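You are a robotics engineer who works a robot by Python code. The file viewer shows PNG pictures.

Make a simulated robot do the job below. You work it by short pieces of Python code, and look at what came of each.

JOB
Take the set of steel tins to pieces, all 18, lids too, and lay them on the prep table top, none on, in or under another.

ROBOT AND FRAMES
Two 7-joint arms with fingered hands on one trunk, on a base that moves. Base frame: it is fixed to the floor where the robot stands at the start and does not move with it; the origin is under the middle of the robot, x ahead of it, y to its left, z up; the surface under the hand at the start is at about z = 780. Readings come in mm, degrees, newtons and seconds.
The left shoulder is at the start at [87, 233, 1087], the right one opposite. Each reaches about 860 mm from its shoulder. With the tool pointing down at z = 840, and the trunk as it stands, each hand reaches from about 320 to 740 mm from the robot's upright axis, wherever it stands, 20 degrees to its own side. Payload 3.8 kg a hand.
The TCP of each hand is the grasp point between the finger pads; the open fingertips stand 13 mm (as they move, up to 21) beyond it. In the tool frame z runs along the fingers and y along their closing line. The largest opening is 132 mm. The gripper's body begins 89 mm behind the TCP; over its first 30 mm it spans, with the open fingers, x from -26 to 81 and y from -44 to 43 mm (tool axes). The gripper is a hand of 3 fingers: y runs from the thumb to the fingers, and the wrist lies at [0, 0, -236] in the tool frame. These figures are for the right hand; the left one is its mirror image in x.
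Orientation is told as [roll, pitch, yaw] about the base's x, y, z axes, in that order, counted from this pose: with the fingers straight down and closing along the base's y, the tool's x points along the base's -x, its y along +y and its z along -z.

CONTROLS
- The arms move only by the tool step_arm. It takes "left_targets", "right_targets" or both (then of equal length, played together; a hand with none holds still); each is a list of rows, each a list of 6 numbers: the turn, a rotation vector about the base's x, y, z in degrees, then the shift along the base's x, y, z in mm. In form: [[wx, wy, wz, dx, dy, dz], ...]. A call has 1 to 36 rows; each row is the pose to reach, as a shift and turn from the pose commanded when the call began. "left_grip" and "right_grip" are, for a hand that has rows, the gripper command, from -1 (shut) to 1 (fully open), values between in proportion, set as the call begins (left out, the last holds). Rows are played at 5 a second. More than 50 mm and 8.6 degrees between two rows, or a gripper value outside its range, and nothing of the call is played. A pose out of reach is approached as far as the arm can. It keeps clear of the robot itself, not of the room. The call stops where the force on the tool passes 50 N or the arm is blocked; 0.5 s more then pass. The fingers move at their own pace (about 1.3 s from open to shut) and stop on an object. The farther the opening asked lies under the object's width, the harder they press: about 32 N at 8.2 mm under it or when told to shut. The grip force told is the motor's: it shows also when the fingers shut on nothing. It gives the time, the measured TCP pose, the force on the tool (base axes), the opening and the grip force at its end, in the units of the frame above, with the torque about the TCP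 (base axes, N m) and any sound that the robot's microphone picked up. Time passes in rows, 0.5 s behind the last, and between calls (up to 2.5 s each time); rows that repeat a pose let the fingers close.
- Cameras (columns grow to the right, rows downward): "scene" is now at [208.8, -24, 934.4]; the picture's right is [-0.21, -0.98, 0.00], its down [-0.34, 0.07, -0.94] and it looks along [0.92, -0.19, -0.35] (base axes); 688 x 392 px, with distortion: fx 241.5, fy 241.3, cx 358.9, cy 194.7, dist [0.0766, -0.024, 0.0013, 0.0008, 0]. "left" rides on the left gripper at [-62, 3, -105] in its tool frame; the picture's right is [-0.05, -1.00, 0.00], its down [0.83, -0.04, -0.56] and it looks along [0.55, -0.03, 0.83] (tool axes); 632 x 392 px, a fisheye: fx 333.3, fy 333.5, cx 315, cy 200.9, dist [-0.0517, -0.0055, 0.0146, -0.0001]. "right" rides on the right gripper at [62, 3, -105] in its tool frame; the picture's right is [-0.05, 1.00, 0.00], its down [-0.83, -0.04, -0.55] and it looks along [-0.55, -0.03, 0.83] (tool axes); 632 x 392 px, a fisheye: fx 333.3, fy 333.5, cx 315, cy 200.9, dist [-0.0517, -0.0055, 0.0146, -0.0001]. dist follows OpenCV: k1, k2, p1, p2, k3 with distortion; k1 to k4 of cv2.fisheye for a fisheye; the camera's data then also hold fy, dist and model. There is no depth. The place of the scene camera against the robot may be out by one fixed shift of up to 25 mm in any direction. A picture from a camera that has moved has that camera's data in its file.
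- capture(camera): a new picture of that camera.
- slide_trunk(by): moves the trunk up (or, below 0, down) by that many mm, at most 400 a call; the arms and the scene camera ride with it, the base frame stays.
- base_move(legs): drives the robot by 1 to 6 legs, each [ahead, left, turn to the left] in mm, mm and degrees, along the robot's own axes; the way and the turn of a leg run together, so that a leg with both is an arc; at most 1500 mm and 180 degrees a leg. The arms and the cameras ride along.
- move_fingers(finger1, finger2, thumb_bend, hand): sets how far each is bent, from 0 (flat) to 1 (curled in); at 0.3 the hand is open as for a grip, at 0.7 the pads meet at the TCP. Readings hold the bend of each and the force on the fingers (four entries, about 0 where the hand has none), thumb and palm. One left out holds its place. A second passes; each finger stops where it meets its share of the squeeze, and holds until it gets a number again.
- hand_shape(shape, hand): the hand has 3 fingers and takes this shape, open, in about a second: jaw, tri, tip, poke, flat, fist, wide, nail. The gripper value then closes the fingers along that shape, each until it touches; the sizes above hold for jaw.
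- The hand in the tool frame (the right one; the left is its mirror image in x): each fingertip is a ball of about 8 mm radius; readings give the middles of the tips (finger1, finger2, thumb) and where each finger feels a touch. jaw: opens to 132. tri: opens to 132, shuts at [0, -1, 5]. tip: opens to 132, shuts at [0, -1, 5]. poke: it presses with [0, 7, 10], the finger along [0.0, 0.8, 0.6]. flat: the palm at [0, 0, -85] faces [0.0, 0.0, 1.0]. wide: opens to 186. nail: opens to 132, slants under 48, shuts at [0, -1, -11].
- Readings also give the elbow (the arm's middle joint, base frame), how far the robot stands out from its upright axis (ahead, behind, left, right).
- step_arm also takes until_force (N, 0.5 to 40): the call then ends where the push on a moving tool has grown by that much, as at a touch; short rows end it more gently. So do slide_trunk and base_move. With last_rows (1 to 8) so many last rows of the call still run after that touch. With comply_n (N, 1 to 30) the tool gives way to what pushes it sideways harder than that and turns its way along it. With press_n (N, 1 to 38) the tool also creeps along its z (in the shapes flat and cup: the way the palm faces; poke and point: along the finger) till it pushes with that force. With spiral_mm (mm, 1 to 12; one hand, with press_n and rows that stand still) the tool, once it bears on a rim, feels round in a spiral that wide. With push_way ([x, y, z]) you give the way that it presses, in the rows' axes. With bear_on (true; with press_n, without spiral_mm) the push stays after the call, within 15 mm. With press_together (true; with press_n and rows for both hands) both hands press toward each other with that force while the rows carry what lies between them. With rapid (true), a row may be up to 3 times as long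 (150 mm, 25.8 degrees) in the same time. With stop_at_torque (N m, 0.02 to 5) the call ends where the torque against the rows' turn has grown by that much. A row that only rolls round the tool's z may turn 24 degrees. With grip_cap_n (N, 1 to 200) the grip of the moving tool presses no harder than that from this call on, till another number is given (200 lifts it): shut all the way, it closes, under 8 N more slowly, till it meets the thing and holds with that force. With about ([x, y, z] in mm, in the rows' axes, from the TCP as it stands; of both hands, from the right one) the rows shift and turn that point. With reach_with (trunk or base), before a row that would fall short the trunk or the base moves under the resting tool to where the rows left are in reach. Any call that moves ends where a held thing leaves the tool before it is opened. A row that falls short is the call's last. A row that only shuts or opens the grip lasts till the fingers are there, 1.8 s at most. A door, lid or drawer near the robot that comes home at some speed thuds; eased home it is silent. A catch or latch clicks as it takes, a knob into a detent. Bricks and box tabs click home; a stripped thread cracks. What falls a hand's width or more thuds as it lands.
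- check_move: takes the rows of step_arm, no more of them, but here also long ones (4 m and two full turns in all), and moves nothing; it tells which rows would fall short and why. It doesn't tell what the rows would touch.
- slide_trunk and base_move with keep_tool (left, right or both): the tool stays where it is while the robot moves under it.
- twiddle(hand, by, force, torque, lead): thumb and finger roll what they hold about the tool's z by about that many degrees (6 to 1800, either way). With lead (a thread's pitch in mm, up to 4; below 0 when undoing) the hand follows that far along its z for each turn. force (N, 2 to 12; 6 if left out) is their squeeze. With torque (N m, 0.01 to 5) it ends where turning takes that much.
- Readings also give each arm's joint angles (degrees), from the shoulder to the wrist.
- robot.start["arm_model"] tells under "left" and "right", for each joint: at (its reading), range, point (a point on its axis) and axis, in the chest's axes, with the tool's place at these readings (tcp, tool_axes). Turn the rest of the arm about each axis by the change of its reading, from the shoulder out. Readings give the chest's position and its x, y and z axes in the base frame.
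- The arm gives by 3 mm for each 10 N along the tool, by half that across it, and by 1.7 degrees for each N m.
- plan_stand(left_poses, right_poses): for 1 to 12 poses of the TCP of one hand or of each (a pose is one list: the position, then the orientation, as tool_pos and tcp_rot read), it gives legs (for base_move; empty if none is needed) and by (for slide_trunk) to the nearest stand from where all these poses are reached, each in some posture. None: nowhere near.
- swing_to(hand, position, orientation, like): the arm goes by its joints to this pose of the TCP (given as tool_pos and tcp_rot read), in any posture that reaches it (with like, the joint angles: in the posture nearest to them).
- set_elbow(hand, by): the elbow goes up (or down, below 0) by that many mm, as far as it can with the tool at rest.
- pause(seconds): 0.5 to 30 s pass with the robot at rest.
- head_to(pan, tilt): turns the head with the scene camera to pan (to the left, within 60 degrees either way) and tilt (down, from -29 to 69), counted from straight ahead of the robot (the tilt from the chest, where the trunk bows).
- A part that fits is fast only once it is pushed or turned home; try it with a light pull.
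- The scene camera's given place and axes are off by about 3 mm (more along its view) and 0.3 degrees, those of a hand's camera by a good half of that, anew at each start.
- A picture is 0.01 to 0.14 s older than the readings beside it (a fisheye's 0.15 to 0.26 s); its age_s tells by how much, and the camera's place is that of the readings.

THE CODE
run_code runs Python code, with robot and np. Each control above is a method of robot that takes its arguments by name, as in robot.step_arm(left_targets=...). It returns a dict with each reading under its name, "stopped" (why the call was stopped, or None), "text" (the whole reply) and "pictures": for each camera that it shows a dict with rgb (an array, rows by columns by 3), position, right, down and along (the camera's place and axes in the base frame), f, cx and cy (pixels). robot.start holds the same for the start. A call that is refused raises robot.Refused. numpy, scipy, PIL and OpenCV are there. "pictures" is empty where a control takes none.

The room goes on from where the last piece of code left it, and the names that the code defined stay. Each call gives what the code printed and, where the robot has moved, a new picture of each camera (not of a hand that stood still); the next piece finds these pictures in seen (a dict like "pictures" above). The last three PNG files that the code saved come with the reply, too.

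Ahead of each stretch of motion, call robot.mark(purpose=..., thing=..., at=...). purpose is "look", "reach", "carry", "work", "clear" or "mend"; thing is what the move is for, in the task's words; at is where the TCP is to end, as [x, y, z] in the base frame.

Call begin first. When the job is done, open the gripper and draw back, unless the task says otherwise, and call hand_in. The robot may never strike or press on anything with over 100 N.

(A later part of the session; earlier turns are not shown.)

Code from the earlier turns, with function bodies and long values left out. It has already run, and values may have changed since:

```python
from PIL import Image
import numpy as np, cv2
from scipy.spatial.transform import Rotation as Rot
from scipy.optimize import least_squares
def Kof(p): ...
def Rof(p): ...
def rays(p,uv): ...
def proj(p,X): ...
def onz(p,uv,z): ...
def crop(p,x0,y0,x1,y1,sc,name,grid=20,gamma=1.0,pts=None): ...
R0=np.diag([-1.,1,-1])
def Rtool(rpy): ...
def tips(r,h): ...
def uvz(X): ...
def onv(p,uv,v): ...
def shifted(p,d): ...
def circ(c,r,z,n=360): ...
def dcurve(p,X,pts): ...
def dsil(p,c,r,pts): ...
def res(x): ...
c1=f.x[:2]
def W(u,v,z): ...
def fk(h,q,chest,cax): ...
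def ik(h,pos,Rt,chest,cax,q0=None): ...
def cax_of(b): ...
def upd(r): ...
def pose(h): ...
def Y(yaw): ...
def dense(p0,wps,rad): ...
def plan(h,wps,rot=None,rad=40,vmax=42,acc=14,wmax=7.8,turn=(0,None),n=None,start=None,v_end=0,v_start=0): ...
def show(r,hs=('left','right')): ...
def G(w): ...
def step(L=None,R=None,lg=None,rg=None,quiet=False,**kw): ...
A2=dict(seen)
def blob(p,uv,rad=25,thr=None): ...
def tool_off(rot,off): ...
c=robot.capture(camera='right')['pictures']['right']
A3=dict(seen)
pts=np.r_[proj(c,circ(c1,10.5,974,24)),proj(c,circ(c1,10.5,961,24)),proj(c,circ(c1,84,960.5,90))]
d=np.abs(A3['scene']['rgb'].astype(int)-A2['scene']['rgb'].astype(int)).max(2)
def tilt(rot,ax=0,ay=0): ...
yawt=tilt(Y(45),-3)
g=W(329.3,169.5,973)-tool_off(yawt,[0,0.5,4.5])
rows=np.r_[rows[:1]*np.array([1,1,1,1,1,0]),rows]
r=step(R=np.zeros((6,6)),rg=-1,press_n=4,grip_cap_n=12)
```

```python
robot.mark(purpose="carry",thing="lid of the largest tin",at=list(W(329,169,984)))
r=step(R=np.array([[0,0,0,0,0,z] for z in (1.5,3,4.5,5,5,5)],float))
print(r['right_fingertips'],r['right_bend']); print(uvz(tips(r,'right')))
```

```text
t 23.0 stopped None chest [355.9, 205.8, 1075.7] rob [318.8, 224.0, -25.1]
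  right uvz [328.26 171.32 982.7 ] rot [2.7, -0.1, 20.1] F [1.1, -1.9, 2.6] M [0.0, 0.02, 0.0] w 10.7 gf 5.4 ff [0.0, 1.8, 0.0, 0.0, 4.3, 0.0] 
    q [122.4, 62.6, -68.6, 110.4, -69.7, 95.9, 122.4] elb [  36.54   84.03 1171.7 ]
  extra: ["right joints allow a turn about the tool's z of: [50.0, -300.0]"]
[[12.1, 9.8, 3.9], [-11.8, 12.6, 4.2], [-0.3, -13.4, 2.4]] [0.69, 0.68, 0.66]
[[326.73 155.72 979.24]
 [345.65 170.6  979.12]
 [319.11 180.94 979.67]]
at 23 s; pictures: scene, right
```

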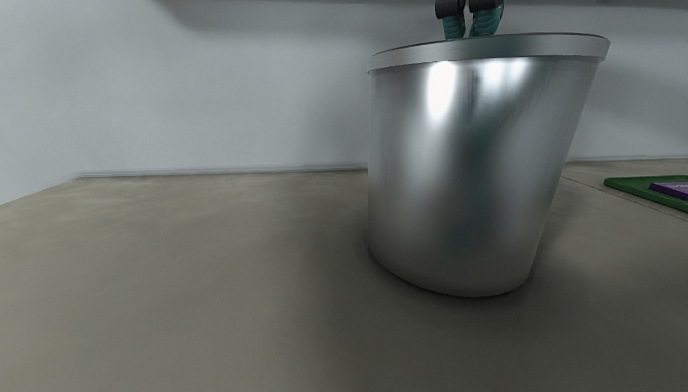

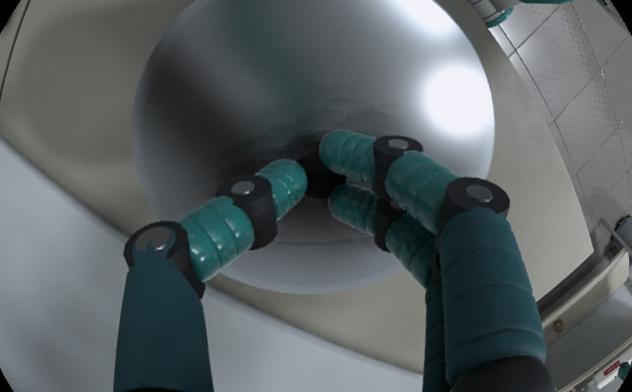

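```python
robot.mark(purpose="mend",thing="lid of the largest tin",at=list(W(329,169,992)))
r=step(R=plan('right',[W(328.5,169,992)],rot=Y(45),acc=5),rg=G(34),quiet=True)
r=upd(robot.hand_shape(shape='nail',hand='right')); show(r,['right']); print(r['right_fingertips'],r['right_bend'])
n_open=robot.capture(camera='right')['pictures']['right']; crop(n_open,0,0,632,392,2,'a.png',grid=50)
r=step(R=np.zeros((1,6)),rg=G(36)); print(r['right_fingertips'],r['right_bend'])
```

```text
t 25.0 stopped None chest [355.9, 205.9, 1075.7] rob [318.8, 223.9, -25.1]
  right uvz [329.85 167.16 991.1 ] rot [0.4, 0.1, 19.7] F [0.4, 0.7, 0.2] M [-0.01, -0.04, 0.0] w 131.5 gf 0.0 ff [0.0, 0.0, 0.0, 0.0, 0.0, 0.0] 
    q [124.2, 61.7, -68.8, 110.9, -70.0, 97.5, 124.5] elb [  44.1    85.58 1180.5 ]
[[11.2, 72.3, 5.7], [-12.3, 71.5, 6.0], [0.2, -74.1, 4.8]] [0.31, 0.31, 0.32]
t 27.4 stopped None chest [355.9, 205.9, 1075.7] rob [318.8, 223.9, -25.1]
  right uvz [329.85 167.16 991.1 ] rot [0.4, 0.1, 19.7] F [-0.3, 0.3, -0.4] M [-0.01, 0.02, 0.0] w 37.3 gf 0.1 ff [0.0, 0.1, 0.0, 0.1, 0.0, 0.1] 
    q [124.2, 61.7, -68.8, 110.9, -70.0, 97.5, 124.5] elb [  44.1    85.58 1180.5 ]
  extra: ["right joints allow a turn about the tool's z of: [50.0, -300.0]"]
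[[12.6, 25.6, -10.6], [-12.4, 25.9, -11.1], [0.5, -29.1, -12.1]] [0.64, 0.63, 0.46]
at 27 s; pictures: scene, right, a.png
```

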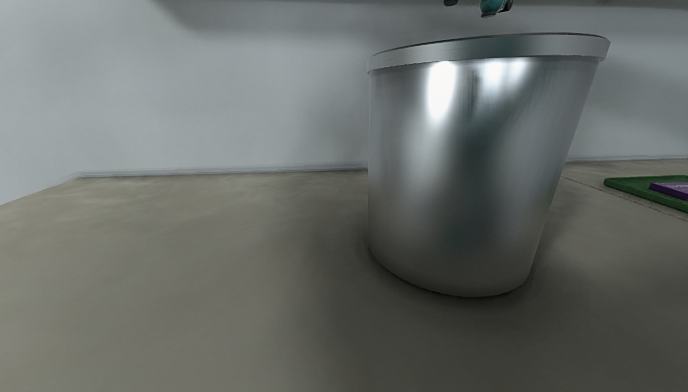

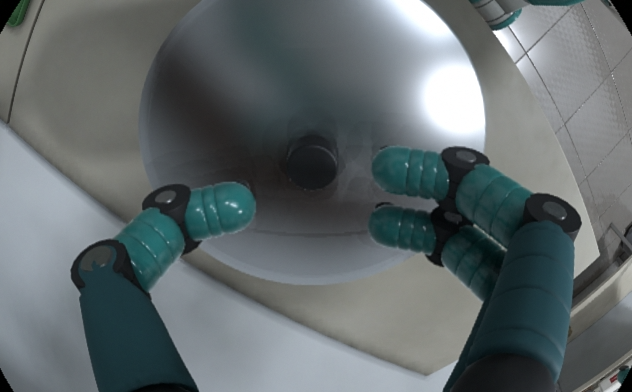

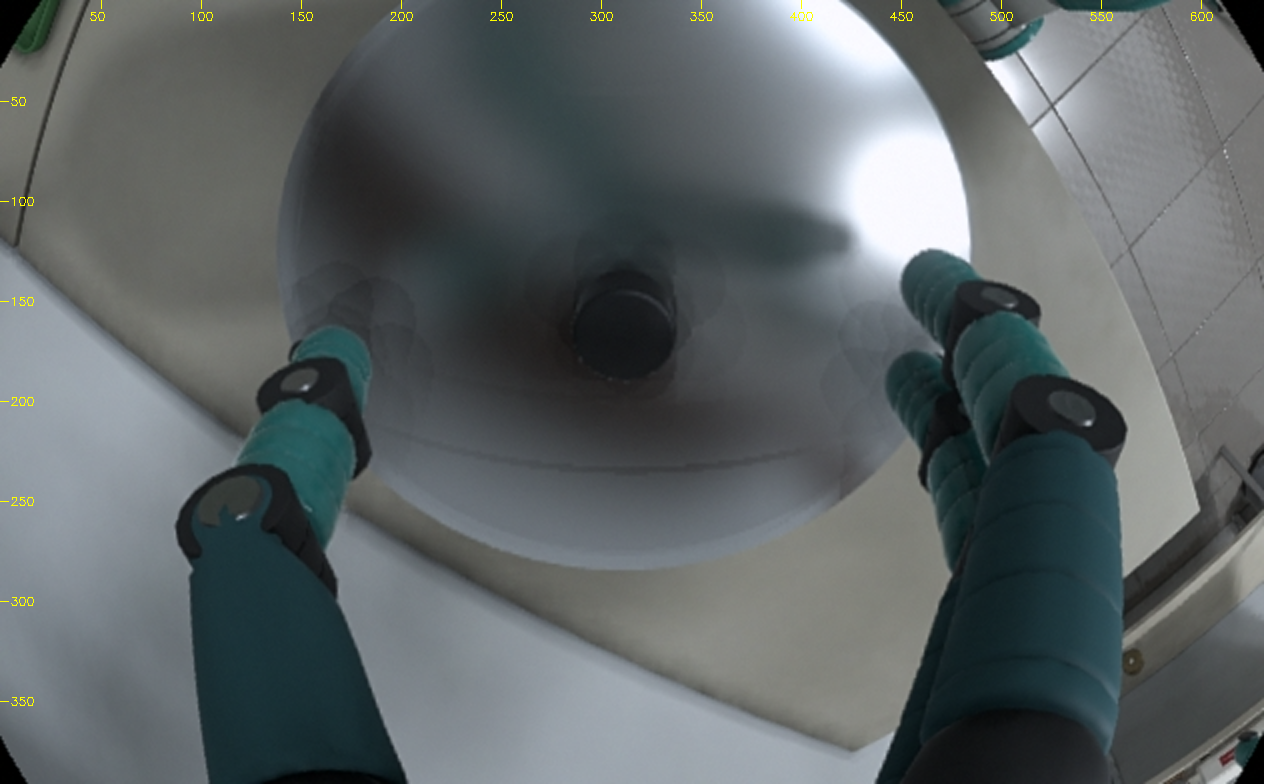

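```python
p=seen['right']; crop(p,150,110,480,280,4,'a.png',grid=20,gamma=0.7)
print(uvz(onz(p,[(312.5,167)],973.5)))
g=W(329.3,168.5,966)-tool_off(Y(45),[0,-1,0])
rows=plan('right',[g],rot=Y(45),acc=8)
r=step(R=rows,quiet=True)
r=step(R=np.array([[0,0,0,0,0,-z] for z in (2,4,6,8,10)],float),until_force=2); print(r['right_fingertips']); print(uvz(tips(r,'right')))
r=step(R=np.zeros((7,6)),rg=-1,press_n=3,grip_cap_n=12); print(r['right_fingertips'],r['right_bend'])
print(uvz(tips(r,'right')))
```

```text
[[330.42 170.4  973.5 ]]
t 30.1 stopped stopped in row 5 (right hand): the force on the tool changed by as much as was asked; the commanded pose now lies on the row's line, as far along as the tool got chest [355.9, 205.9, 1075.7] rob [318.8, 223.9, -25.1]
  right uvz [328.01 167.47 959.3 ] rot [0.1, -0.2, 20.1] F [0.7, 0.9, 0.3] M [0.04, 0.01, 0.01] w 36.8 gf 0.1 ff [0.5, 0.0, 0.0, 0.0, 0.0, 0.0] 
    q [121.0, 61.6, -70.1, 113.5, -73.7, 94.5, 125.1] elb [  39.58   88.9  1163.5 ]
  extra: ["right joints allow a turn about the tool's z of: [50.0, -300.0]", "stopped in row 5 (right hand): the force on the tool changed by as much as was asked; the commanded pose now lies on the row's line, as far along as the tool got"]
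[[12.6, 25.6, -10.6], [-12.4, 25.9, -11.1], [0.7, -26.7, -12.4]]
[[337.11 140.43 969.9 ]
 [355.03 157.86 970.49]
 [308.62 185.87 971.65]]
t 33.6 stopped None chest [355.8, 205.9, 1075.7] rob [318.8, 223.9, -25.1]
  right uvz [327.57 167.01 960.  ] rot [0.2, -0.3, 20.1] F [0.0, -0.9, 2.4] M [0.03, -0.04, 0.03] w 11.9 gf 12.4 ff [3.4, 7.7, 0.0, 0.2, 10.8, 0.1] 
    q [120.8, 61.9, -70.0, 113.7, -73.8, 94.4, 124.9] elb [  42.97   90.74 1162.  ]
  extra: ["right joints allow a turn about the tool's z of: [50.0, -300.0]"]
[[11.9, 8.7, -11.4], [-11.7, 14.3, -11.7], [-0.2, -17.9, -11.9]] [0.74, 0.72, 0.54]
[[325.21 152.43 971.37]
 [345.88 165.12 971.81]
 [315.01 179.82 971.84]]
at 34 s; pictures: scene, right, a.png
```

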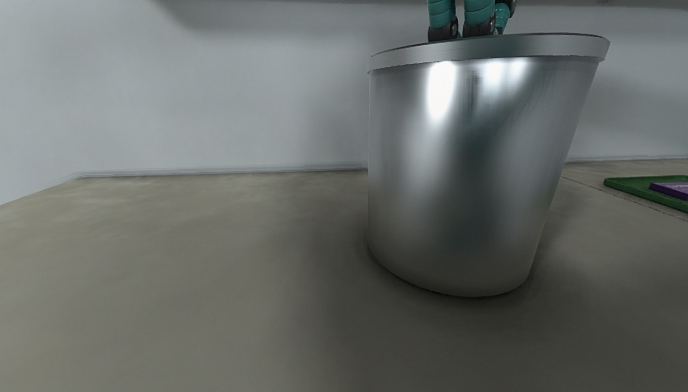

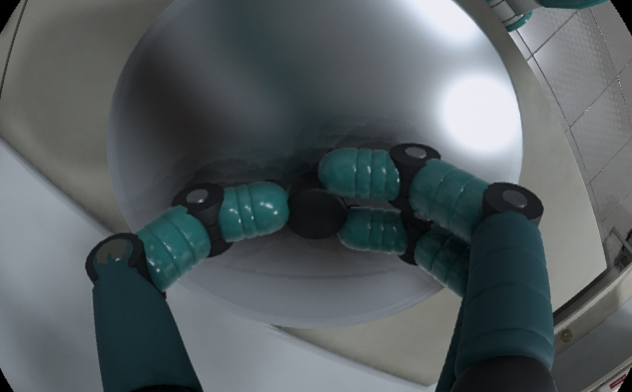

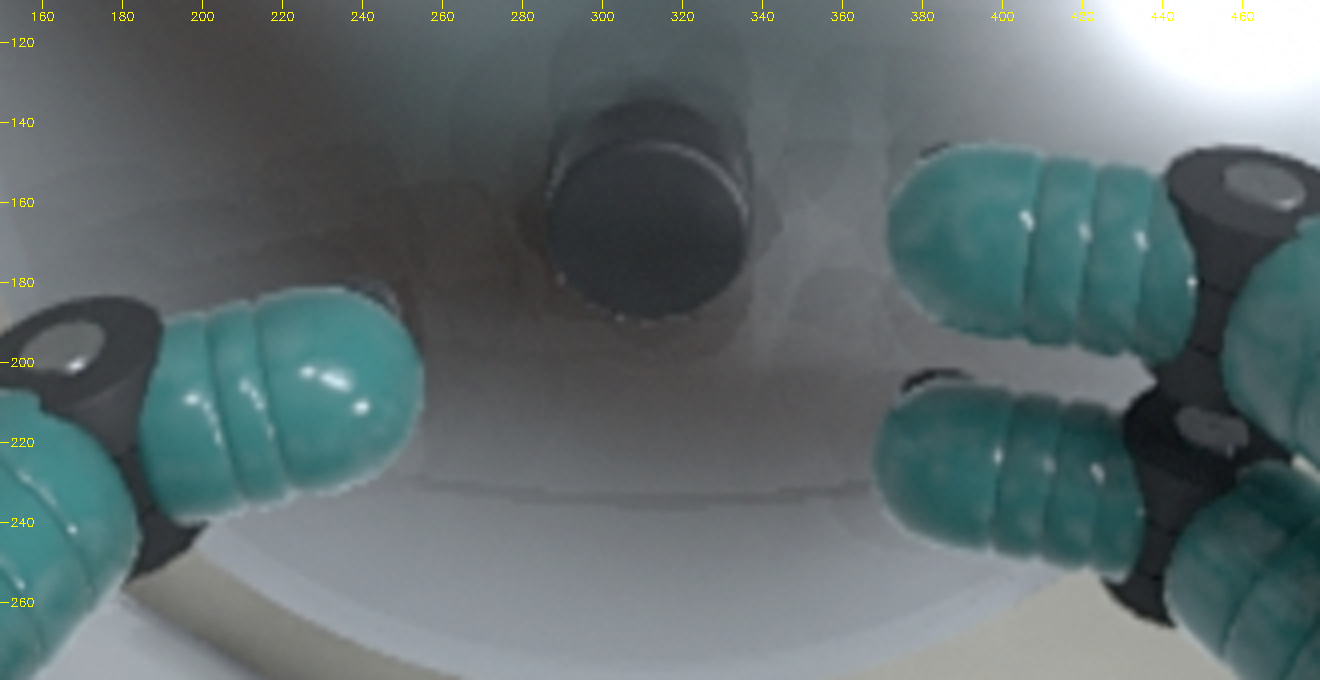

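```python
robot.mark(purpose="carry",thing="lid of the largest tin",at=list(W(328,167,966)))
r=step(R=np.array([[0,0,0,0,0,z] for z in (1.5,3,4.5,6,6,6)],float))
print(r['right_fingertips'],r['right_bend']); print(uvz(tips(r,'right')))
```

```text
t 34.9 stopped None chest [356.1, 205.6, 1075.7] rob [318.8, 224.0, -25.1]
  right uvz [327.96 167.6  961.5 ] rot [0.2, -0.2, 20.1] F [-0.4, -0.2, -7.1] M [0.03, -0.01, -0.02] w 8.9 gf 12.2 ff [5.0, 7.1, 0.0, 0.0, 10.0, 0.0] 
    q [121.1, 61.9, -69.8, 113.5, -73.4, 94.8, 124.8] elb [  42.38   88.04 1163.4 ]
  extra: ["right joints allow a turn about the tool's z of: [50.0, -300.0]"]
[[12.5, 8.9, -10.8], [-12.2, 15.5, -9.9], [-0.3, -17.0, -11.1]] [0.74, 0.71, 0.55]
[[325.33 152.47 972.29]
 [347.49 165.23 971.5 ]
 [316.12 179.86 972.54]]
at 35 s; pictures: scene, right
```

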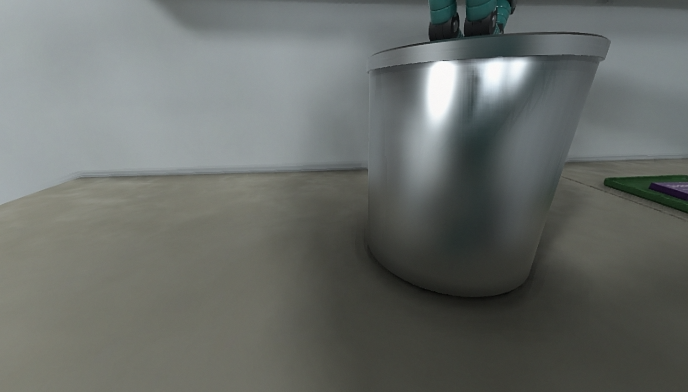

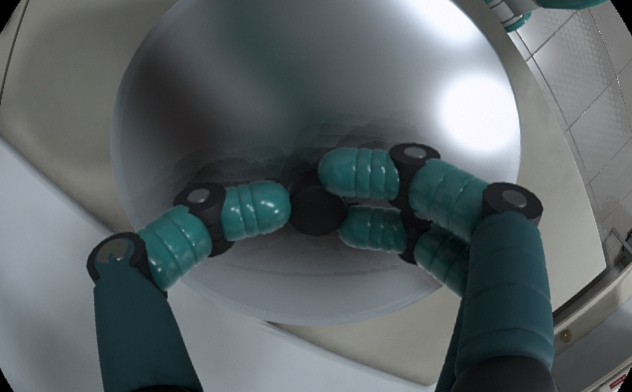

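```python
robot.mark(purpose="work",thing="lid of the largest tin",at=list(W(328,167,968)))
r=step(R=np.array([[0,0,0,0,0,z] for z in (0,0,0,1.5,3,4,4,4)],float),rg=-1,grip_cap_n=32)
print(r['right_fingertips'],r['right_bend']); print(uvz(tips(r,'right')))
```

```text
t 36.6 stopped None chest [356.0, 205.8, 1075.7] rob [318.9, 223.9, -25.1]
  right uvz [329.83 168.06 968.4 ] rot [0.1, -0.3, 20.1] F [0.7, -0.5, -1.2] M [-0.02, -0.01, 0.0] w 5.5 gf 31.4 ff [14.6, 22.5, 0.1, 0.0, 27.9, 0.0] 
    q [121.7, 61.7, -69.5, 113.1, -72.9, 95.3, 124.9] elb [  42.27   88.53 1168.1 ]
  extra: ["right joints allow a turn about the tool's z of: [50.0, -300.0]", 'heard: pop']
[[11.6, 4.6, -12.6], [-12.3, 14.0, -8.7], [0.3, -16.2, -12.7]] [0.77, 0.71, 0.56]
[[324.79 156.58 980.95]
 [348.38 166.8  977.19]
 [318.12 179.29 981.07]]
at 37 s; pictures: scene, right
```

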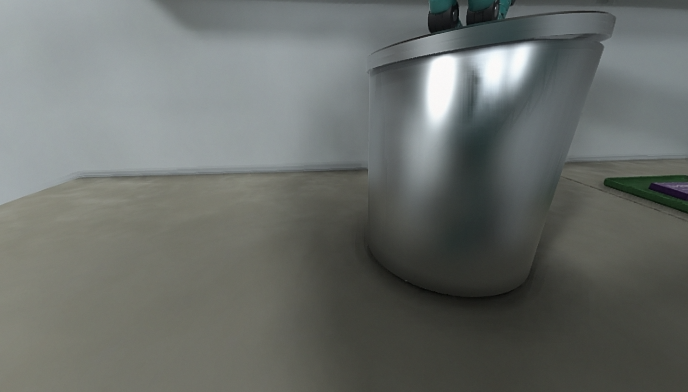

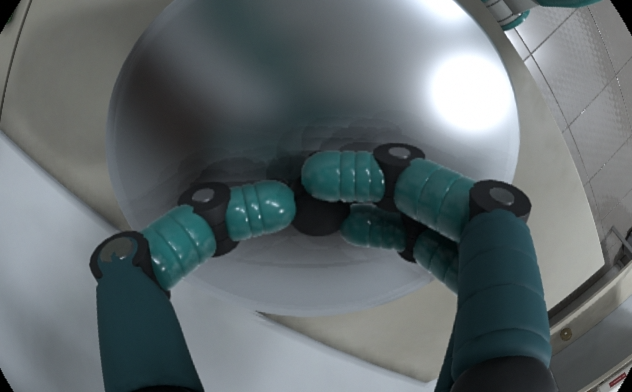

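```python
robot.mark(purpose="carry",thing="lid of the largest tin",at=list(W(330,168,998)))
r=step(R=np.array([[0,0,0,0,0,z] for z in (2,6,12,19,25,29,30)],float),rg=-1,grip_cap_n=14)
print(r['right_fingertips'],r['right_bend']); print(uvz(tips(r,'right')))
```

```text
t 38.2 stopped None chest [355.9, 205.9, 1075.7] rob [318.8, 223.9, -25.1]
  right uvz [329.76 168.64 998.4 ] rot [0.1, -0.2, 20.2] F [-0.3, -0.1, -1.3] M [0.02, 0.04, 0.01] w 6.6 gf 14.2 ff [10.7, 14.0, 0.0, 0.0, 12.5, 0.1] 
    q [124.5, 61.7, -67.9, 110.7, -70.0, 98.4, 124.2] elb [  45.96   87.91 1179.6 ]
  extra: ["right joints allow a turn about the tool's z of: [50.0, -300.0]"]
[[11.8, 4.7, -11.5], [-12.3, 14.0, -8.7], [0.3, -16.2, -12.7]] [0.76, 0.71, 0.56]
[[ 324.66  156.97 1009.87]
 [ 348.32  167.36 1007.17]
 [ 318.09  179.9  1011.07]]
at 38 s; pictures: scene, right
```

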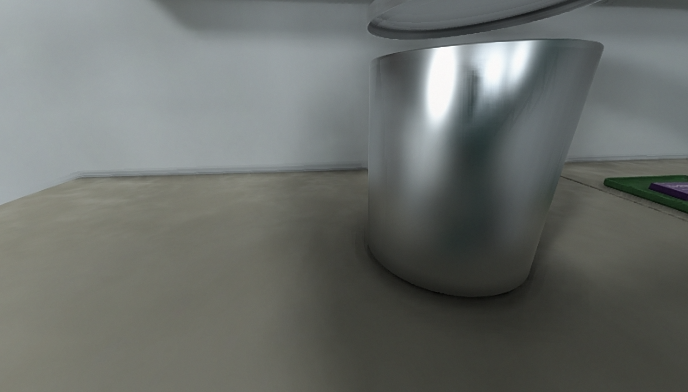

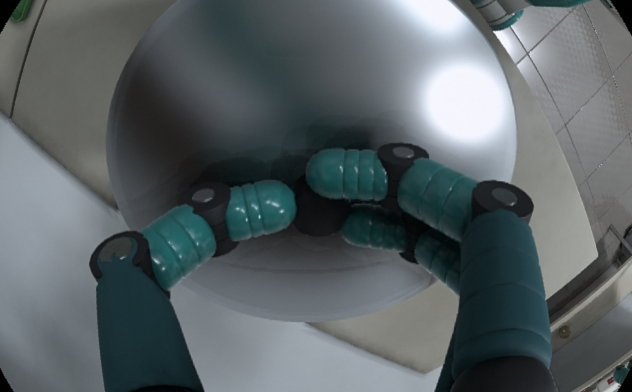

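```python
def ring(c,r,nrm,n=240):
    nrm=np.array(nrm,float); nrm/=np.linalg.norm(nrm); a=np.cross([0,1,0],nrm); a/=np.linalg.norm(a); b=np.cross(nrm,a)
    t=np.linspace(0,2*np.pi,n,endpoint=False)[:,None]; return np.array(c)+r*(np.cos(t)*a+np.sin(t)*b)
from scipy.ndimage import map_coordinates, gaussian_filter
def snap(p,pts,nrm,w=5,sig=0.8):
    im=gaussian_filter(p['rgb'].astype(float),(sig,sig,0)); out=[]; st=[]
    t=np.arange(-w,w+.01,.25)
    for q,n_ in zip(pts,nrm):
        xy=q+t[:,None]*n_; v=np.array([map_coordinates(im[...,k],[xy[:,1],xy[:,0]],order=1,mode='nearest') for k in range(3)])
        g=np.linalg.norm(np.gradient(v,axis=1),axis=0)*4; i=g.argmax(); out.append(xy[i]); st.append(g[i])
    return np.array(out),np.array(st)
p=seen['right']
pts=np.array([(107,150),(118,90),(150,33),(180,2),(128,225),(200,292),(250,314),(310,321),(400,305),(516,150),(505,80),(470,20)],float)
nr=pts-[312,140]; nr/=np.linalg.norm(nr,axis=1)[:,None]
pts,st=snap(p,pts,nr,4); print(st)
tp,tr=pose('right')
f=least_squares(lambda x:dcurve(p,ring(x[:3],84,[x[3],x[4],1]),pts),np.r_[tp,0,0],loss='soft_l1'); print(f.x,f.fun,uvz(f.x[:3]),np.degrees(f.x[3:]))
crop(p,80,0,560,340,2.5,'a.png',grid=20,pts=np.r_[proj(p,ring(f.x[:3],84,[*f.x[3:],1],120))])
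nl=np.r_[f.x[3:],1]; nl/=np.linalg.norm(nl)
lev=Rot.from_rotvec(np.cross(nl,[0,0,1])); offl=lev.apply(f.x[:3]-tp); print(offl)
g=W(98,370,781+12)-offl
rows=plan('right',[W(120,165,1003),W(100,175,850),g+[0,0,38],g+[0,0,8]],rot=lev*tr,rad=[90,70,25],turn=(1,3),acc=10,vmax=40)
print(len(rows)); print(uvz(tp+rows[:,3:]))
print(robot.check_move(right_targets=rows.tolist())['text'])
```

```text
[17.16 30.26  3.62  5.43 19.03  3.94 12.11 22.66  4.56 32.55 57.84 65.04]
[673.63 -55.72 999.36   0.01   0.06] [-0.04  0.22 -1.04  0.78 -0.17  0.4  -0.14  0.01 -0.2   0.43 -0.33 -0.02] [[329.66 169.16 999.36]] [0.82 3.28]
[ 0.42 -0.38  0.94]
23
[[ 324.8   168.55  998.51]
 [ 309.97  168.29  998.83]
 [ 285.24  167.86  999.38]
 [ 250.61  167.26 1000.14]
 [ 213.36  166.62 1000.95]
 [ 184.44  166.24  999.8 ]
 [ 161.08  166.23  994.37]
 [ 141.57  166.59  984.46]
 [ 126.72  167.31  970.32]
 [ 116.35  168.4   951.74]
 [ 110.41  169.84  929.03]
 [ 107.01  172.54  903.57]
 [ 104.18  179.87  881.73]
 [ 101.94  192.59  864.28]
 [ 100.35  211.18  851.58]
 [  99.51  233.54  844.51]
 [  99.16  263.71  840.9 ]
 [  98.8   301.83  836.99]
 [  98.5   333.64  833.73]
 [  98.3   355.32  829.99]
 [  98.19  366.73  819.13]
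 [  98.16  369.46  805.03]
 [  98.16  369.46  800.06]]
every row is in reach
right fingertips at the last pose, as now bent (base frame): [[743.0, -351.0, 811.0], [762.0, -333.0, 810.0], [761.0, -367.0, 811.0]]
at 38 s; pictures: scene, a.png
```

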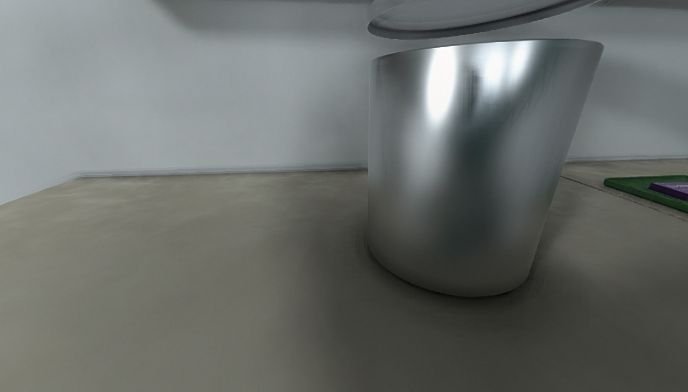

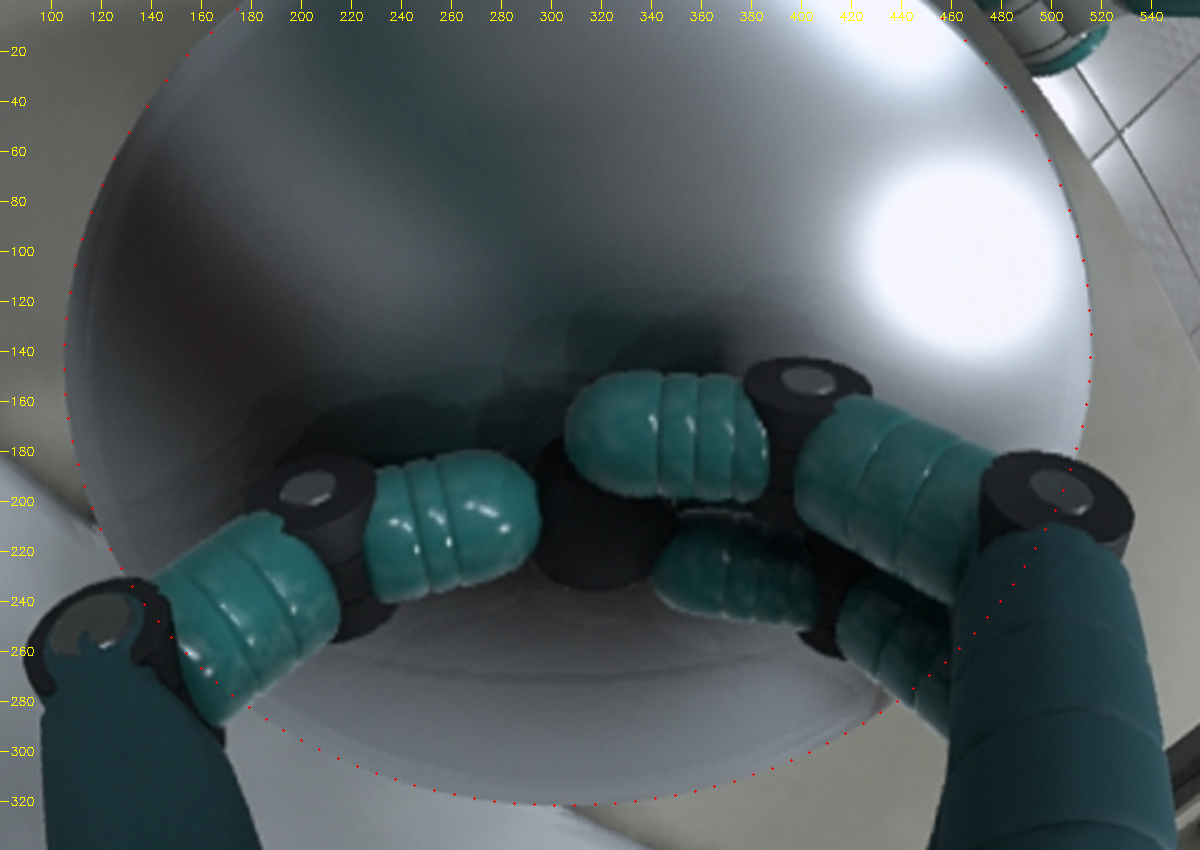

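```python
robot.mark(purpose="carry",thing="lid of the largest tin",at=list(g))
r=step(R=rows)
if r['stopped'] is None:
    r=step(R=np.array([[0,0,0,0,0,-z] for z in (3,6,9,12,15)],float),until_force=3)
print(r['right_fingertips'])
```

```text
t 43.2 stopped None chest [355.6, 204.9, 1077.2] rob [318.8, 223.9, -25.1]
  right uvz [ 97.1  367.72 800.1 ] rot [2.9, -1.9, 20.0] F [0.1, -0.3, -1.0] M [-0.04, -0.03, 0.0] w 6.6 gf 13.8 ff [6.3, 13.6, 0.1, 0.0, 11.8, 0.0] 
    q [99.8, 61.9, -73.6, 58.9, -84.1, 82.9, 63.6] elb [  13.3    83.17 1067.8 ]
  extra: ["right joints allow a turn about the tool's z of: [110.0, -230.0]"]
t 44.8 stopped stopped in row 5 (right hand): the force on the tool changed by as much as was asked; the commanded pose now lies on the row's line, as far along as the tool got chest [355.6, 205.0, 1077.2] rob [318.8, 223.9, -25.1]
  right uvz [ 96.87 368.16 789.  ] rot [2.9, -2.0, 20.2] F [0.3, 0.5, 0.0] M [0.01, 0.08, 0.01] w 6.5 gf 14.7 ff [4.0, 14.1, 0.0, 0.1, 12.8, 0.0] 
    q [98.8, 61.4, -73.8, 58.7, -84.4, 81.8, 63.5] elb [  13.1   83.7 1064.9]
  extra: ["right joints allow a turn about the tool's z of: [110.0, -230.0]", "stopped in row 5 (right hand): the force on the tool changed by as much as was asked; the commanded pose now lies on the row's line, as far along as the tool got"]
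[[12.2, 6.0, -11.8], [-11.4, 15.7, -10.6], [0.3, -16.2, -12.7]]
at 45 s; pictures: scene, right
```

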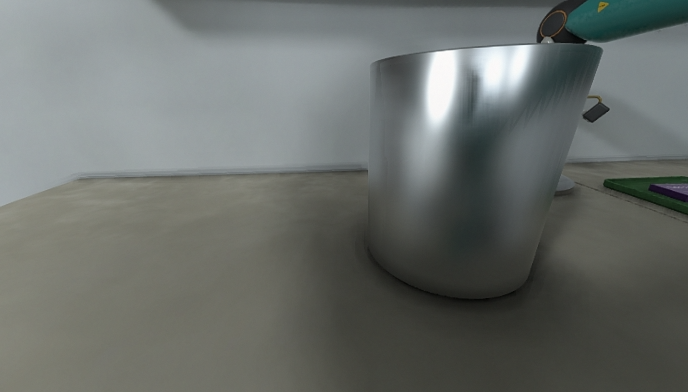

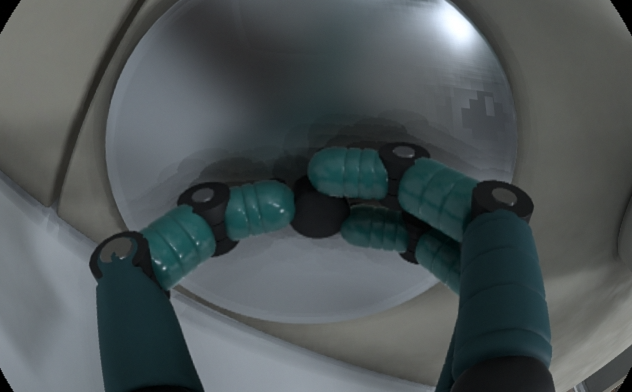

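```python
placed={'L1':(97,368,84),'T1':(329.3,168.5,82)}
robot.mark(purpose="clear",thing="lid of the largest tin",at=list(W(97,368,789)))
r=step(R=np.zeros((1,6)),rg=G(36),quiet=True); print(r['right_fingertips'])
robot.mark(purpose="reach",thing="lid of the second tin",at=list(W(329,168,1000)))
rows=plan('right',[W(97,362,845),W(125,170,860),W(165,165,1015),W(329.3,168.5,1000)],rot=Y(45),rad=[35,75,80],acc=14,vmax=45)
print(len(rows))
r=step(R=rows)
B1=seen
```

```text
[[12.1, 26.4, -10.9], [-12.2, 25.5, -10.7], [-0.3, -30.1, -11.9]]
20
t 51.2 stopped None chest [355.6, 205.1, 1075.9] rob [318.8, 223.9, -25.1]
  right uvz [ 328.63  169.05 1001.4 ] rot [-0.1, -0.2, 20.1] F [0.3, 0.0, 0.4] M [-0.01, 0.04, -0.01] w 37.3 gf 0.1 ff [0.0, 0.0, 0.0, 0.0, 0.0, 0.0] 
    q [123.6, 61.0, -66.1, 110.2, -70.3, 99.9, 124.7] elb [  47.37   88.8  1172.5 ]
  extra: ["right joints allow a turn about the tool's z of: [50.0, -300.0]"]
at 51 s; pictures: scene, right
```

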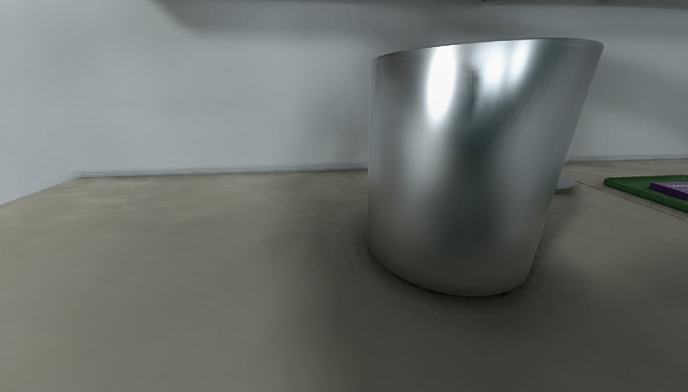

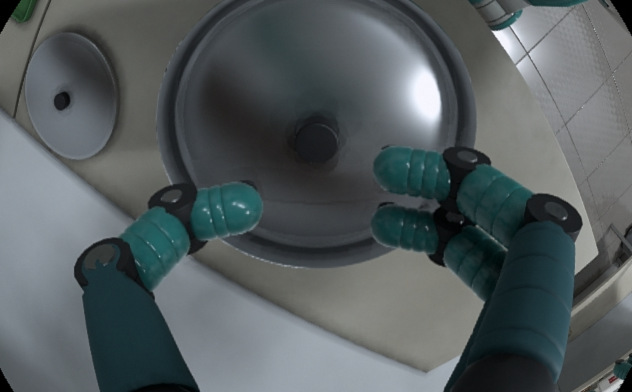

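```python
p=B1['right']
c1=W(329.3,168.5,0)[:2]
crop(p,140,0,500,290,3.5,'a.png',grid=20,gamma=0.65,pts=np.r_[proj(p,circ(c1,82,959.5,90))])
crop(p,280,100,355,180,10,'b.png',grid=10,gamma=0.5)
```

```text
at 51 s; pictures: a.png, b.png
```

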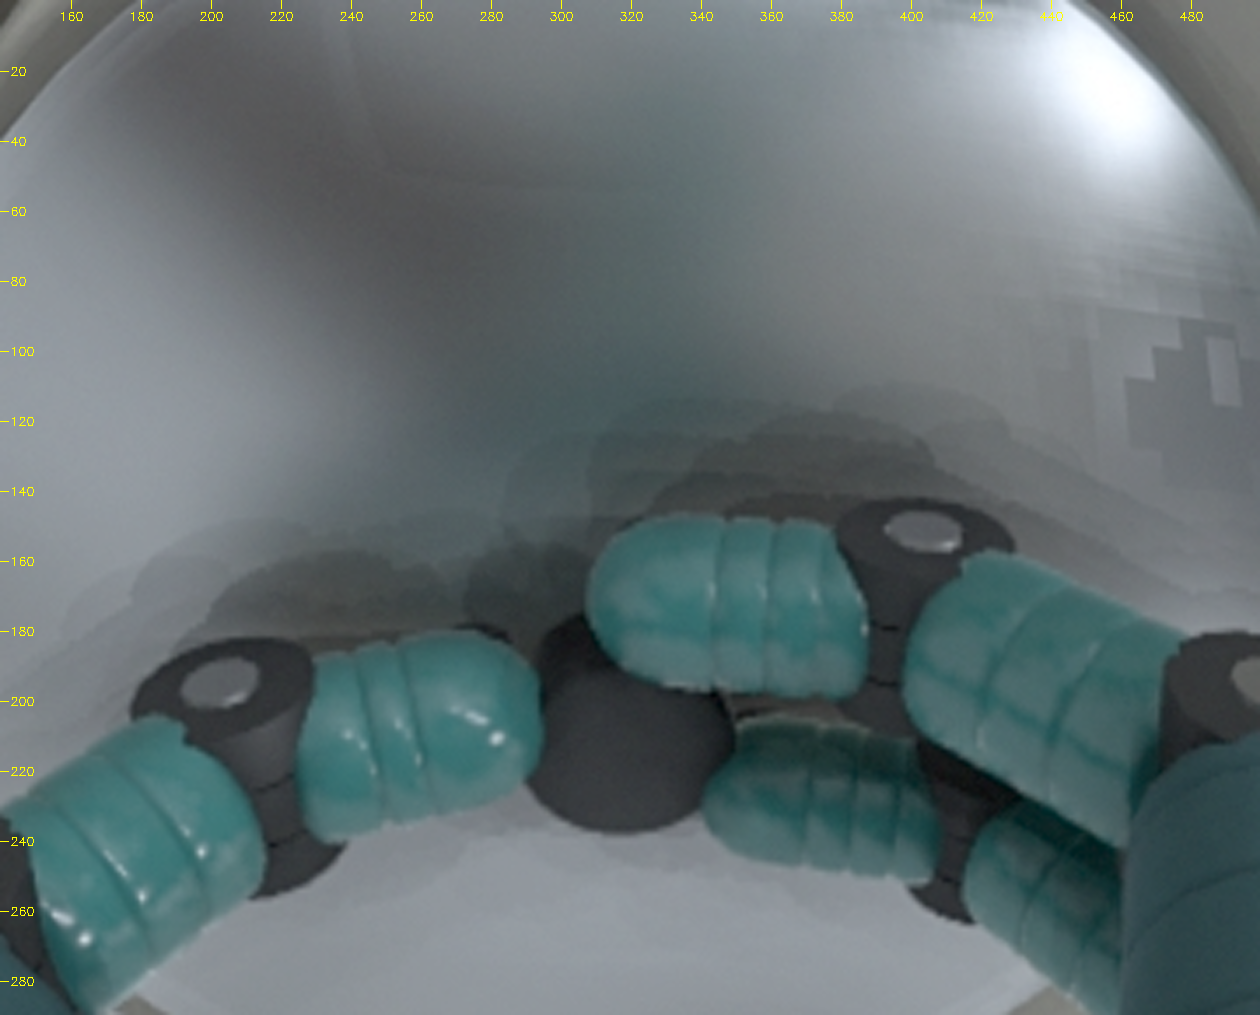

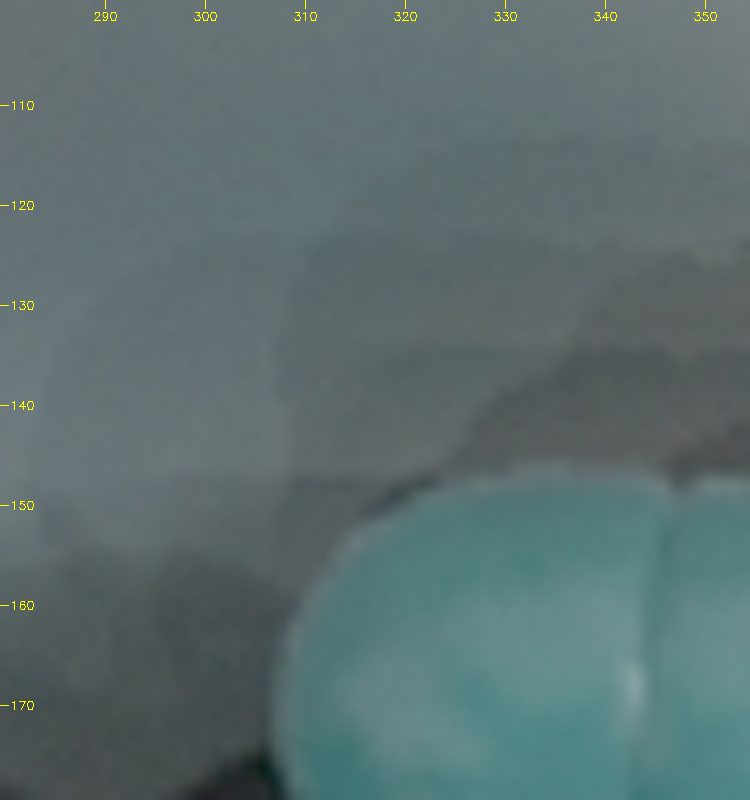

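```python
def cap(cam): return robot.capture(camera=cam)['pictures'][cam]
def capn(cam,n=4):
    ps=[cap(cam) for _ in range(n)]; p=dict(ps[-1]); p['rgb']=np.mean([q['rgb'] for q in ps],0).astype(np.uint8); return p
p=B1r=cap('right')
crop(p,140,0,500,290,3.5,'a.png',grid=20,gamma=0.65,pts=np.r_[proj(p,circ(c1,82,959.5,90))])
crop(p,280,100,355,180,10,'b.png',grid=10,gamma=0.5)
```

```text
at 51 s; pictures: a.png, b.png
```

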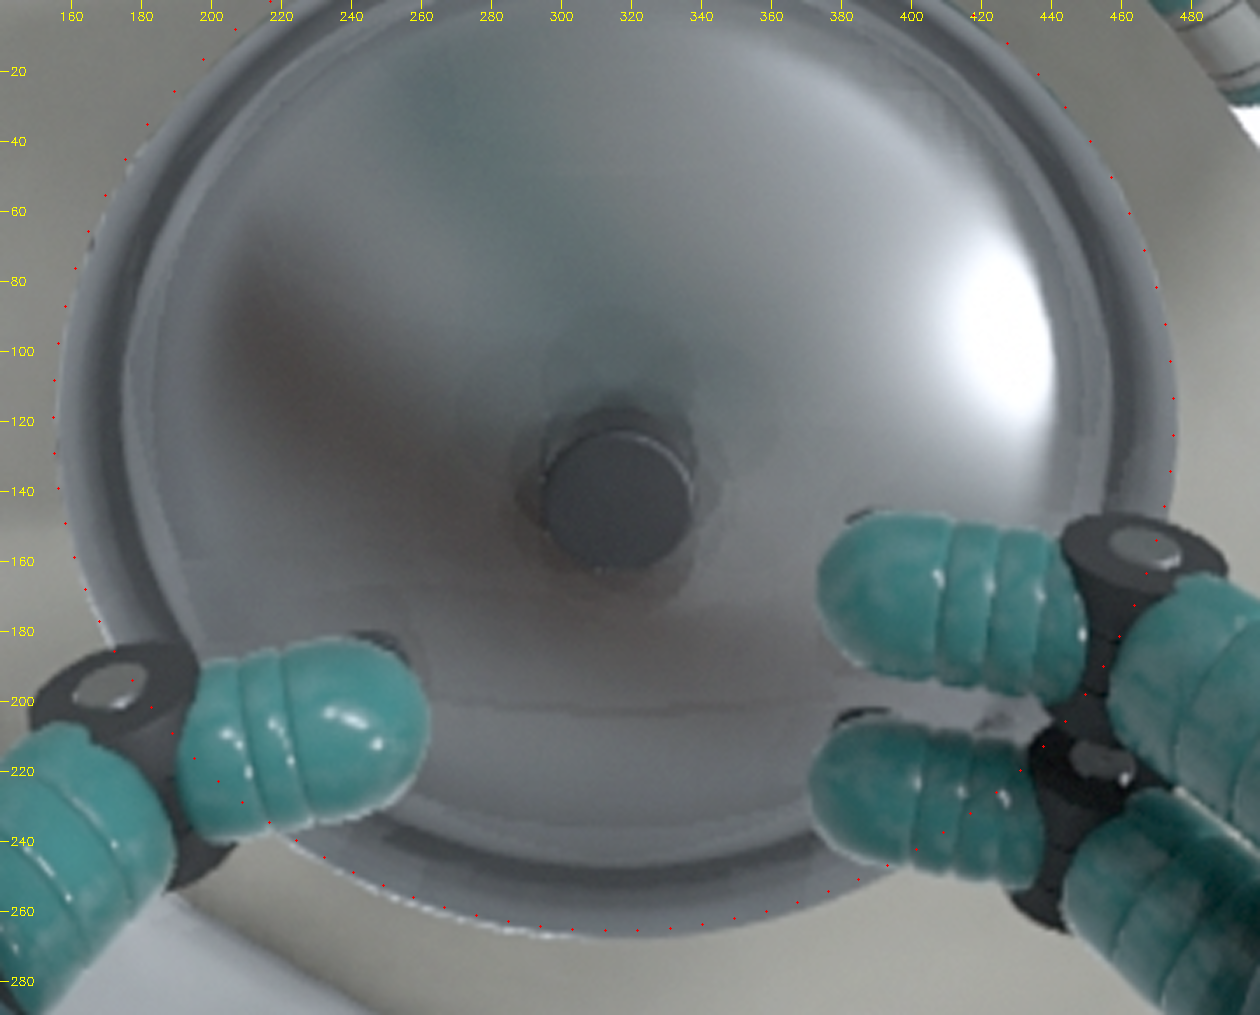

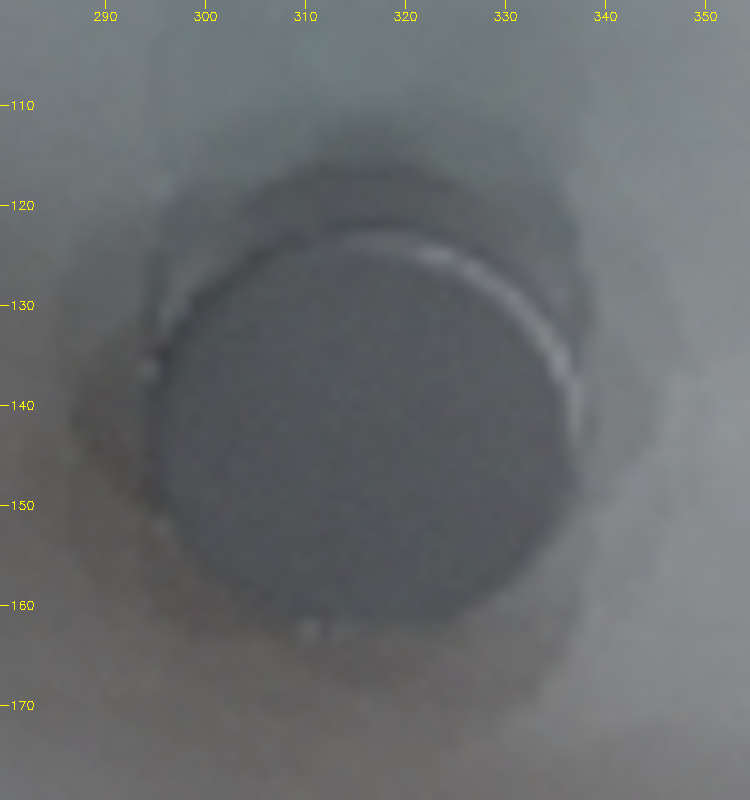

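```python
def snapc(p,pts,cen,w=2.5):
    pts=np.array(pts,float); nr=pts-cen; nr/=np.linalg.norm(nr,axis=1)[:,None]; return snap(p,pts,nr,w)[0]
rim=snapc(p,[(157,120),(165,70),(200,20),(165,172),(240,249),(310,267.5),(380,255),(476,125),(465,65),(430,15)],[316,120])
f=least_squares(lambda x:dcurve(p,circ(x[:2],82,x[2]),rim),np.r_[c1,959]); print(uvz(f.x),f.fun); cc=f.x[:2]
lid=snapc(p,[(175,120),(184,62),(220,15),(186,175),(260,237),(310,247),(360,242),(457,120),(445,60),(405,12)],[316,120])
kn=np.array([(294.7,143),(337.3,143),(316,122.6),(316,162.4),(301,129),(331,129),(301,157),(331,157)])
for z in (935,940,945,950):
    f=least_squares(lambda x:dcurve(p,circ(x[:2],x[2],z),lid),np.r_[c1,76]); print('lid',z,uvz([[*f.x[:2],z]]),f.x[2],np.abs(f.fun).mean())
for z in (948,952,956,960):
    f=least_squares(lambda x:dcurve(p,circ(x[:2],x[2],z),kn),np.r_[c1,10]); print('knob',z,uvz([[*f.x[:2],z]]),f.x[2],np.abs(f.fun).mean())
kn1=np.array([(287,166.5),(337,166.5),(312,144),(312,189.3)])
for z in (973.5,):
    f=least_squares(lambda x:dcurve(n_open,circ(x[:2],x[2],z),kn1),np.r_[c1,10]); print('knob1',z,uvz([[*f.x[:2],z]]),f.x[2],np.abs(f.fun).mean())
print(uvz(onz(p,[(61,101)],803)))
```

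```text
[[331.39 169.1  959.65]] [ 0.55  2.04 -2.48 -0.06 -0.55  0.16 -0.37 -0.41  0.83  0.19]
lid 935 [[333.58 172.58 935.  ]] 82.35137159036638 0.32430802332394215
lid 940 [[332.21 171.07 940.  ]] 79.93637535930655 0.3243080212291135
lid 945 [[330.83 169.56 945.  ]] 77.52137912126405 0.32430802387665664
lid 950 [[329.46 168.04 950.  ]] 75.10638288504205 0.3243080247654583
knob 948 [[333.86 172.55 948.  ]] 11.116199144062664 0.23646507423469426
knob 952 [[332.66 171.24 952.  ]] 10.83388296468138 0.2364650736354465
knob 956 [[331.46 169.93 956.  ]] 10.55156678836028 0.23646507188536117
knob 960 [[330.27 168.62 960.  ]] 10.269250620628414 0.2364650739367315
knob1 973.5 [[330.41 170.68 973.5 ]] 10.588956667390729 0.29397142994794906
[[103.75 367.27 803.  ]]
at 51 s; pictures: none, as the robot has not moved
```

```python
def find_knob(p,xy0,ztop,R=10.55,span=7):
    g=gaussian_filter(np.log(p['rgb'].astype(float).mean(2)+8),0.8)
    dirc=np.array(xy0)-p['position'][:2]; a0=np.arctan2(dirc[1],dirc[0])
    t=a0+np.radians(np.arange(-105,106,7.5)); e=np.c_[np.cos(t),np.sin(t)]
    def score(xy):
        o=proj(p,np.c_[xy+e*(R+.6),np.full(len(t),ztop)]); i=proj(p,np.c_[xy+e*(R-.6),np.full(len(t),ztop)])
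        d=map_coordinates(g,[o[:,1],o[:,0]],order=1)-map_coordinates(g,[i[:,1],i[:,0]],order=1)
        return np.clip(d,-.05,.2).mean()
    best=np.array(xy0,float)
    for sp,stp in ((span,1.),(1,.2)):
        cand=[best+[a,b] for a in np.arange(-sp,sp+.01,stp) for b in np.arange(-sp,sp+.01,stp)]
        sc_=[score(c_) for c_ in cand]; best=cand[int(np.argmax(sc_))]
    return best,max(sc_)
def intool(h,X):
    tp,tr=pose(h); return (tr.as_matrix()@R0).T@(np.array(X)-tp)
def touch_knob(h,xy,zlid,rot,via=()):
    g=np.r_[xy,zlid-1.5]-tool_off(rot,[0,-1,0])
    r=step(**{h[0].upper():plan(h,list(via)+[g+[0,0,5]],rot=rot,acc=10,rad=25)},quiet=True)
    if r['stopped']: show(r,[h]); return r
    r=step(**{h[0].upper():np.array([[0,0,0,0,0,-z] for z in (2.5,5,7.5,10)],float)},until_force=2)
    return r
def knob_check(h,name='a.png'):
    p=cap(h); tp,tr=pose(h); zt=tp[2]+14
    k,sc_=find_knob(p,tp[:2],zt); o=intool(h,np.r_[k,zt]); print('knob in tool',o,'score',sc_,'px',proj(p,np.r_[k,zt]))
    crop(p,200,130,440,280,4,name,grid=20,gamma=0.6,pts=proj(p,circ(k,10.55,zt,30))); return o
k2,sc_=find_knob(p,W(331,170,0)[:2],956.5); print(uvz(np.r_[k2,956.5]),sc_)
robot.mark(purpose="reach",thing="lid of the second tin",at=[*k2,943])
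r=touch_knob('right',k2,944.5,Y(45))
o=knob_check('right')
```

```text
[[331.08 170.18 956.5 ]] 0.12481816987307316
t 53.6 stopped stopped in row 3 (right hand): the force on the tool changed by as much as was asked; the commanded pose now lies on the row's line, as far along as the tool got chest [355.7, 205.1, 1075.9] rob [318.8, 223.9, -25.1]
  right uvz [332.08 169.1  943.8 ] rot [0.0, -0.3, 20.1] F [0.0, -0.3, 0.1] M [0.01, -0.04, 0.0] w 37.3 gf 0.0 ff [0.1, 0.0, 0.1, 0.0, 0.0, 0.0] 
    q [117.9, 60.4, -68.5, 114.0, -76.2, 94.8, 126.1] elb [  44.42   95.03 1148.7 ]
  extra: ["right joints allow a turn about the tool's z of: [50.0, -300.0]", "stopped in row 3 (right hand): the force on the tool changed by as much as was asked; the commanded pose now lies on the row's line, as far along as the tool got"]
knob in tool [  1.4   -2.87 -14.01] score 0.1974755552329997 px [[306.   205.32]]
at 54 s; pictures: scene, right, a.png
```

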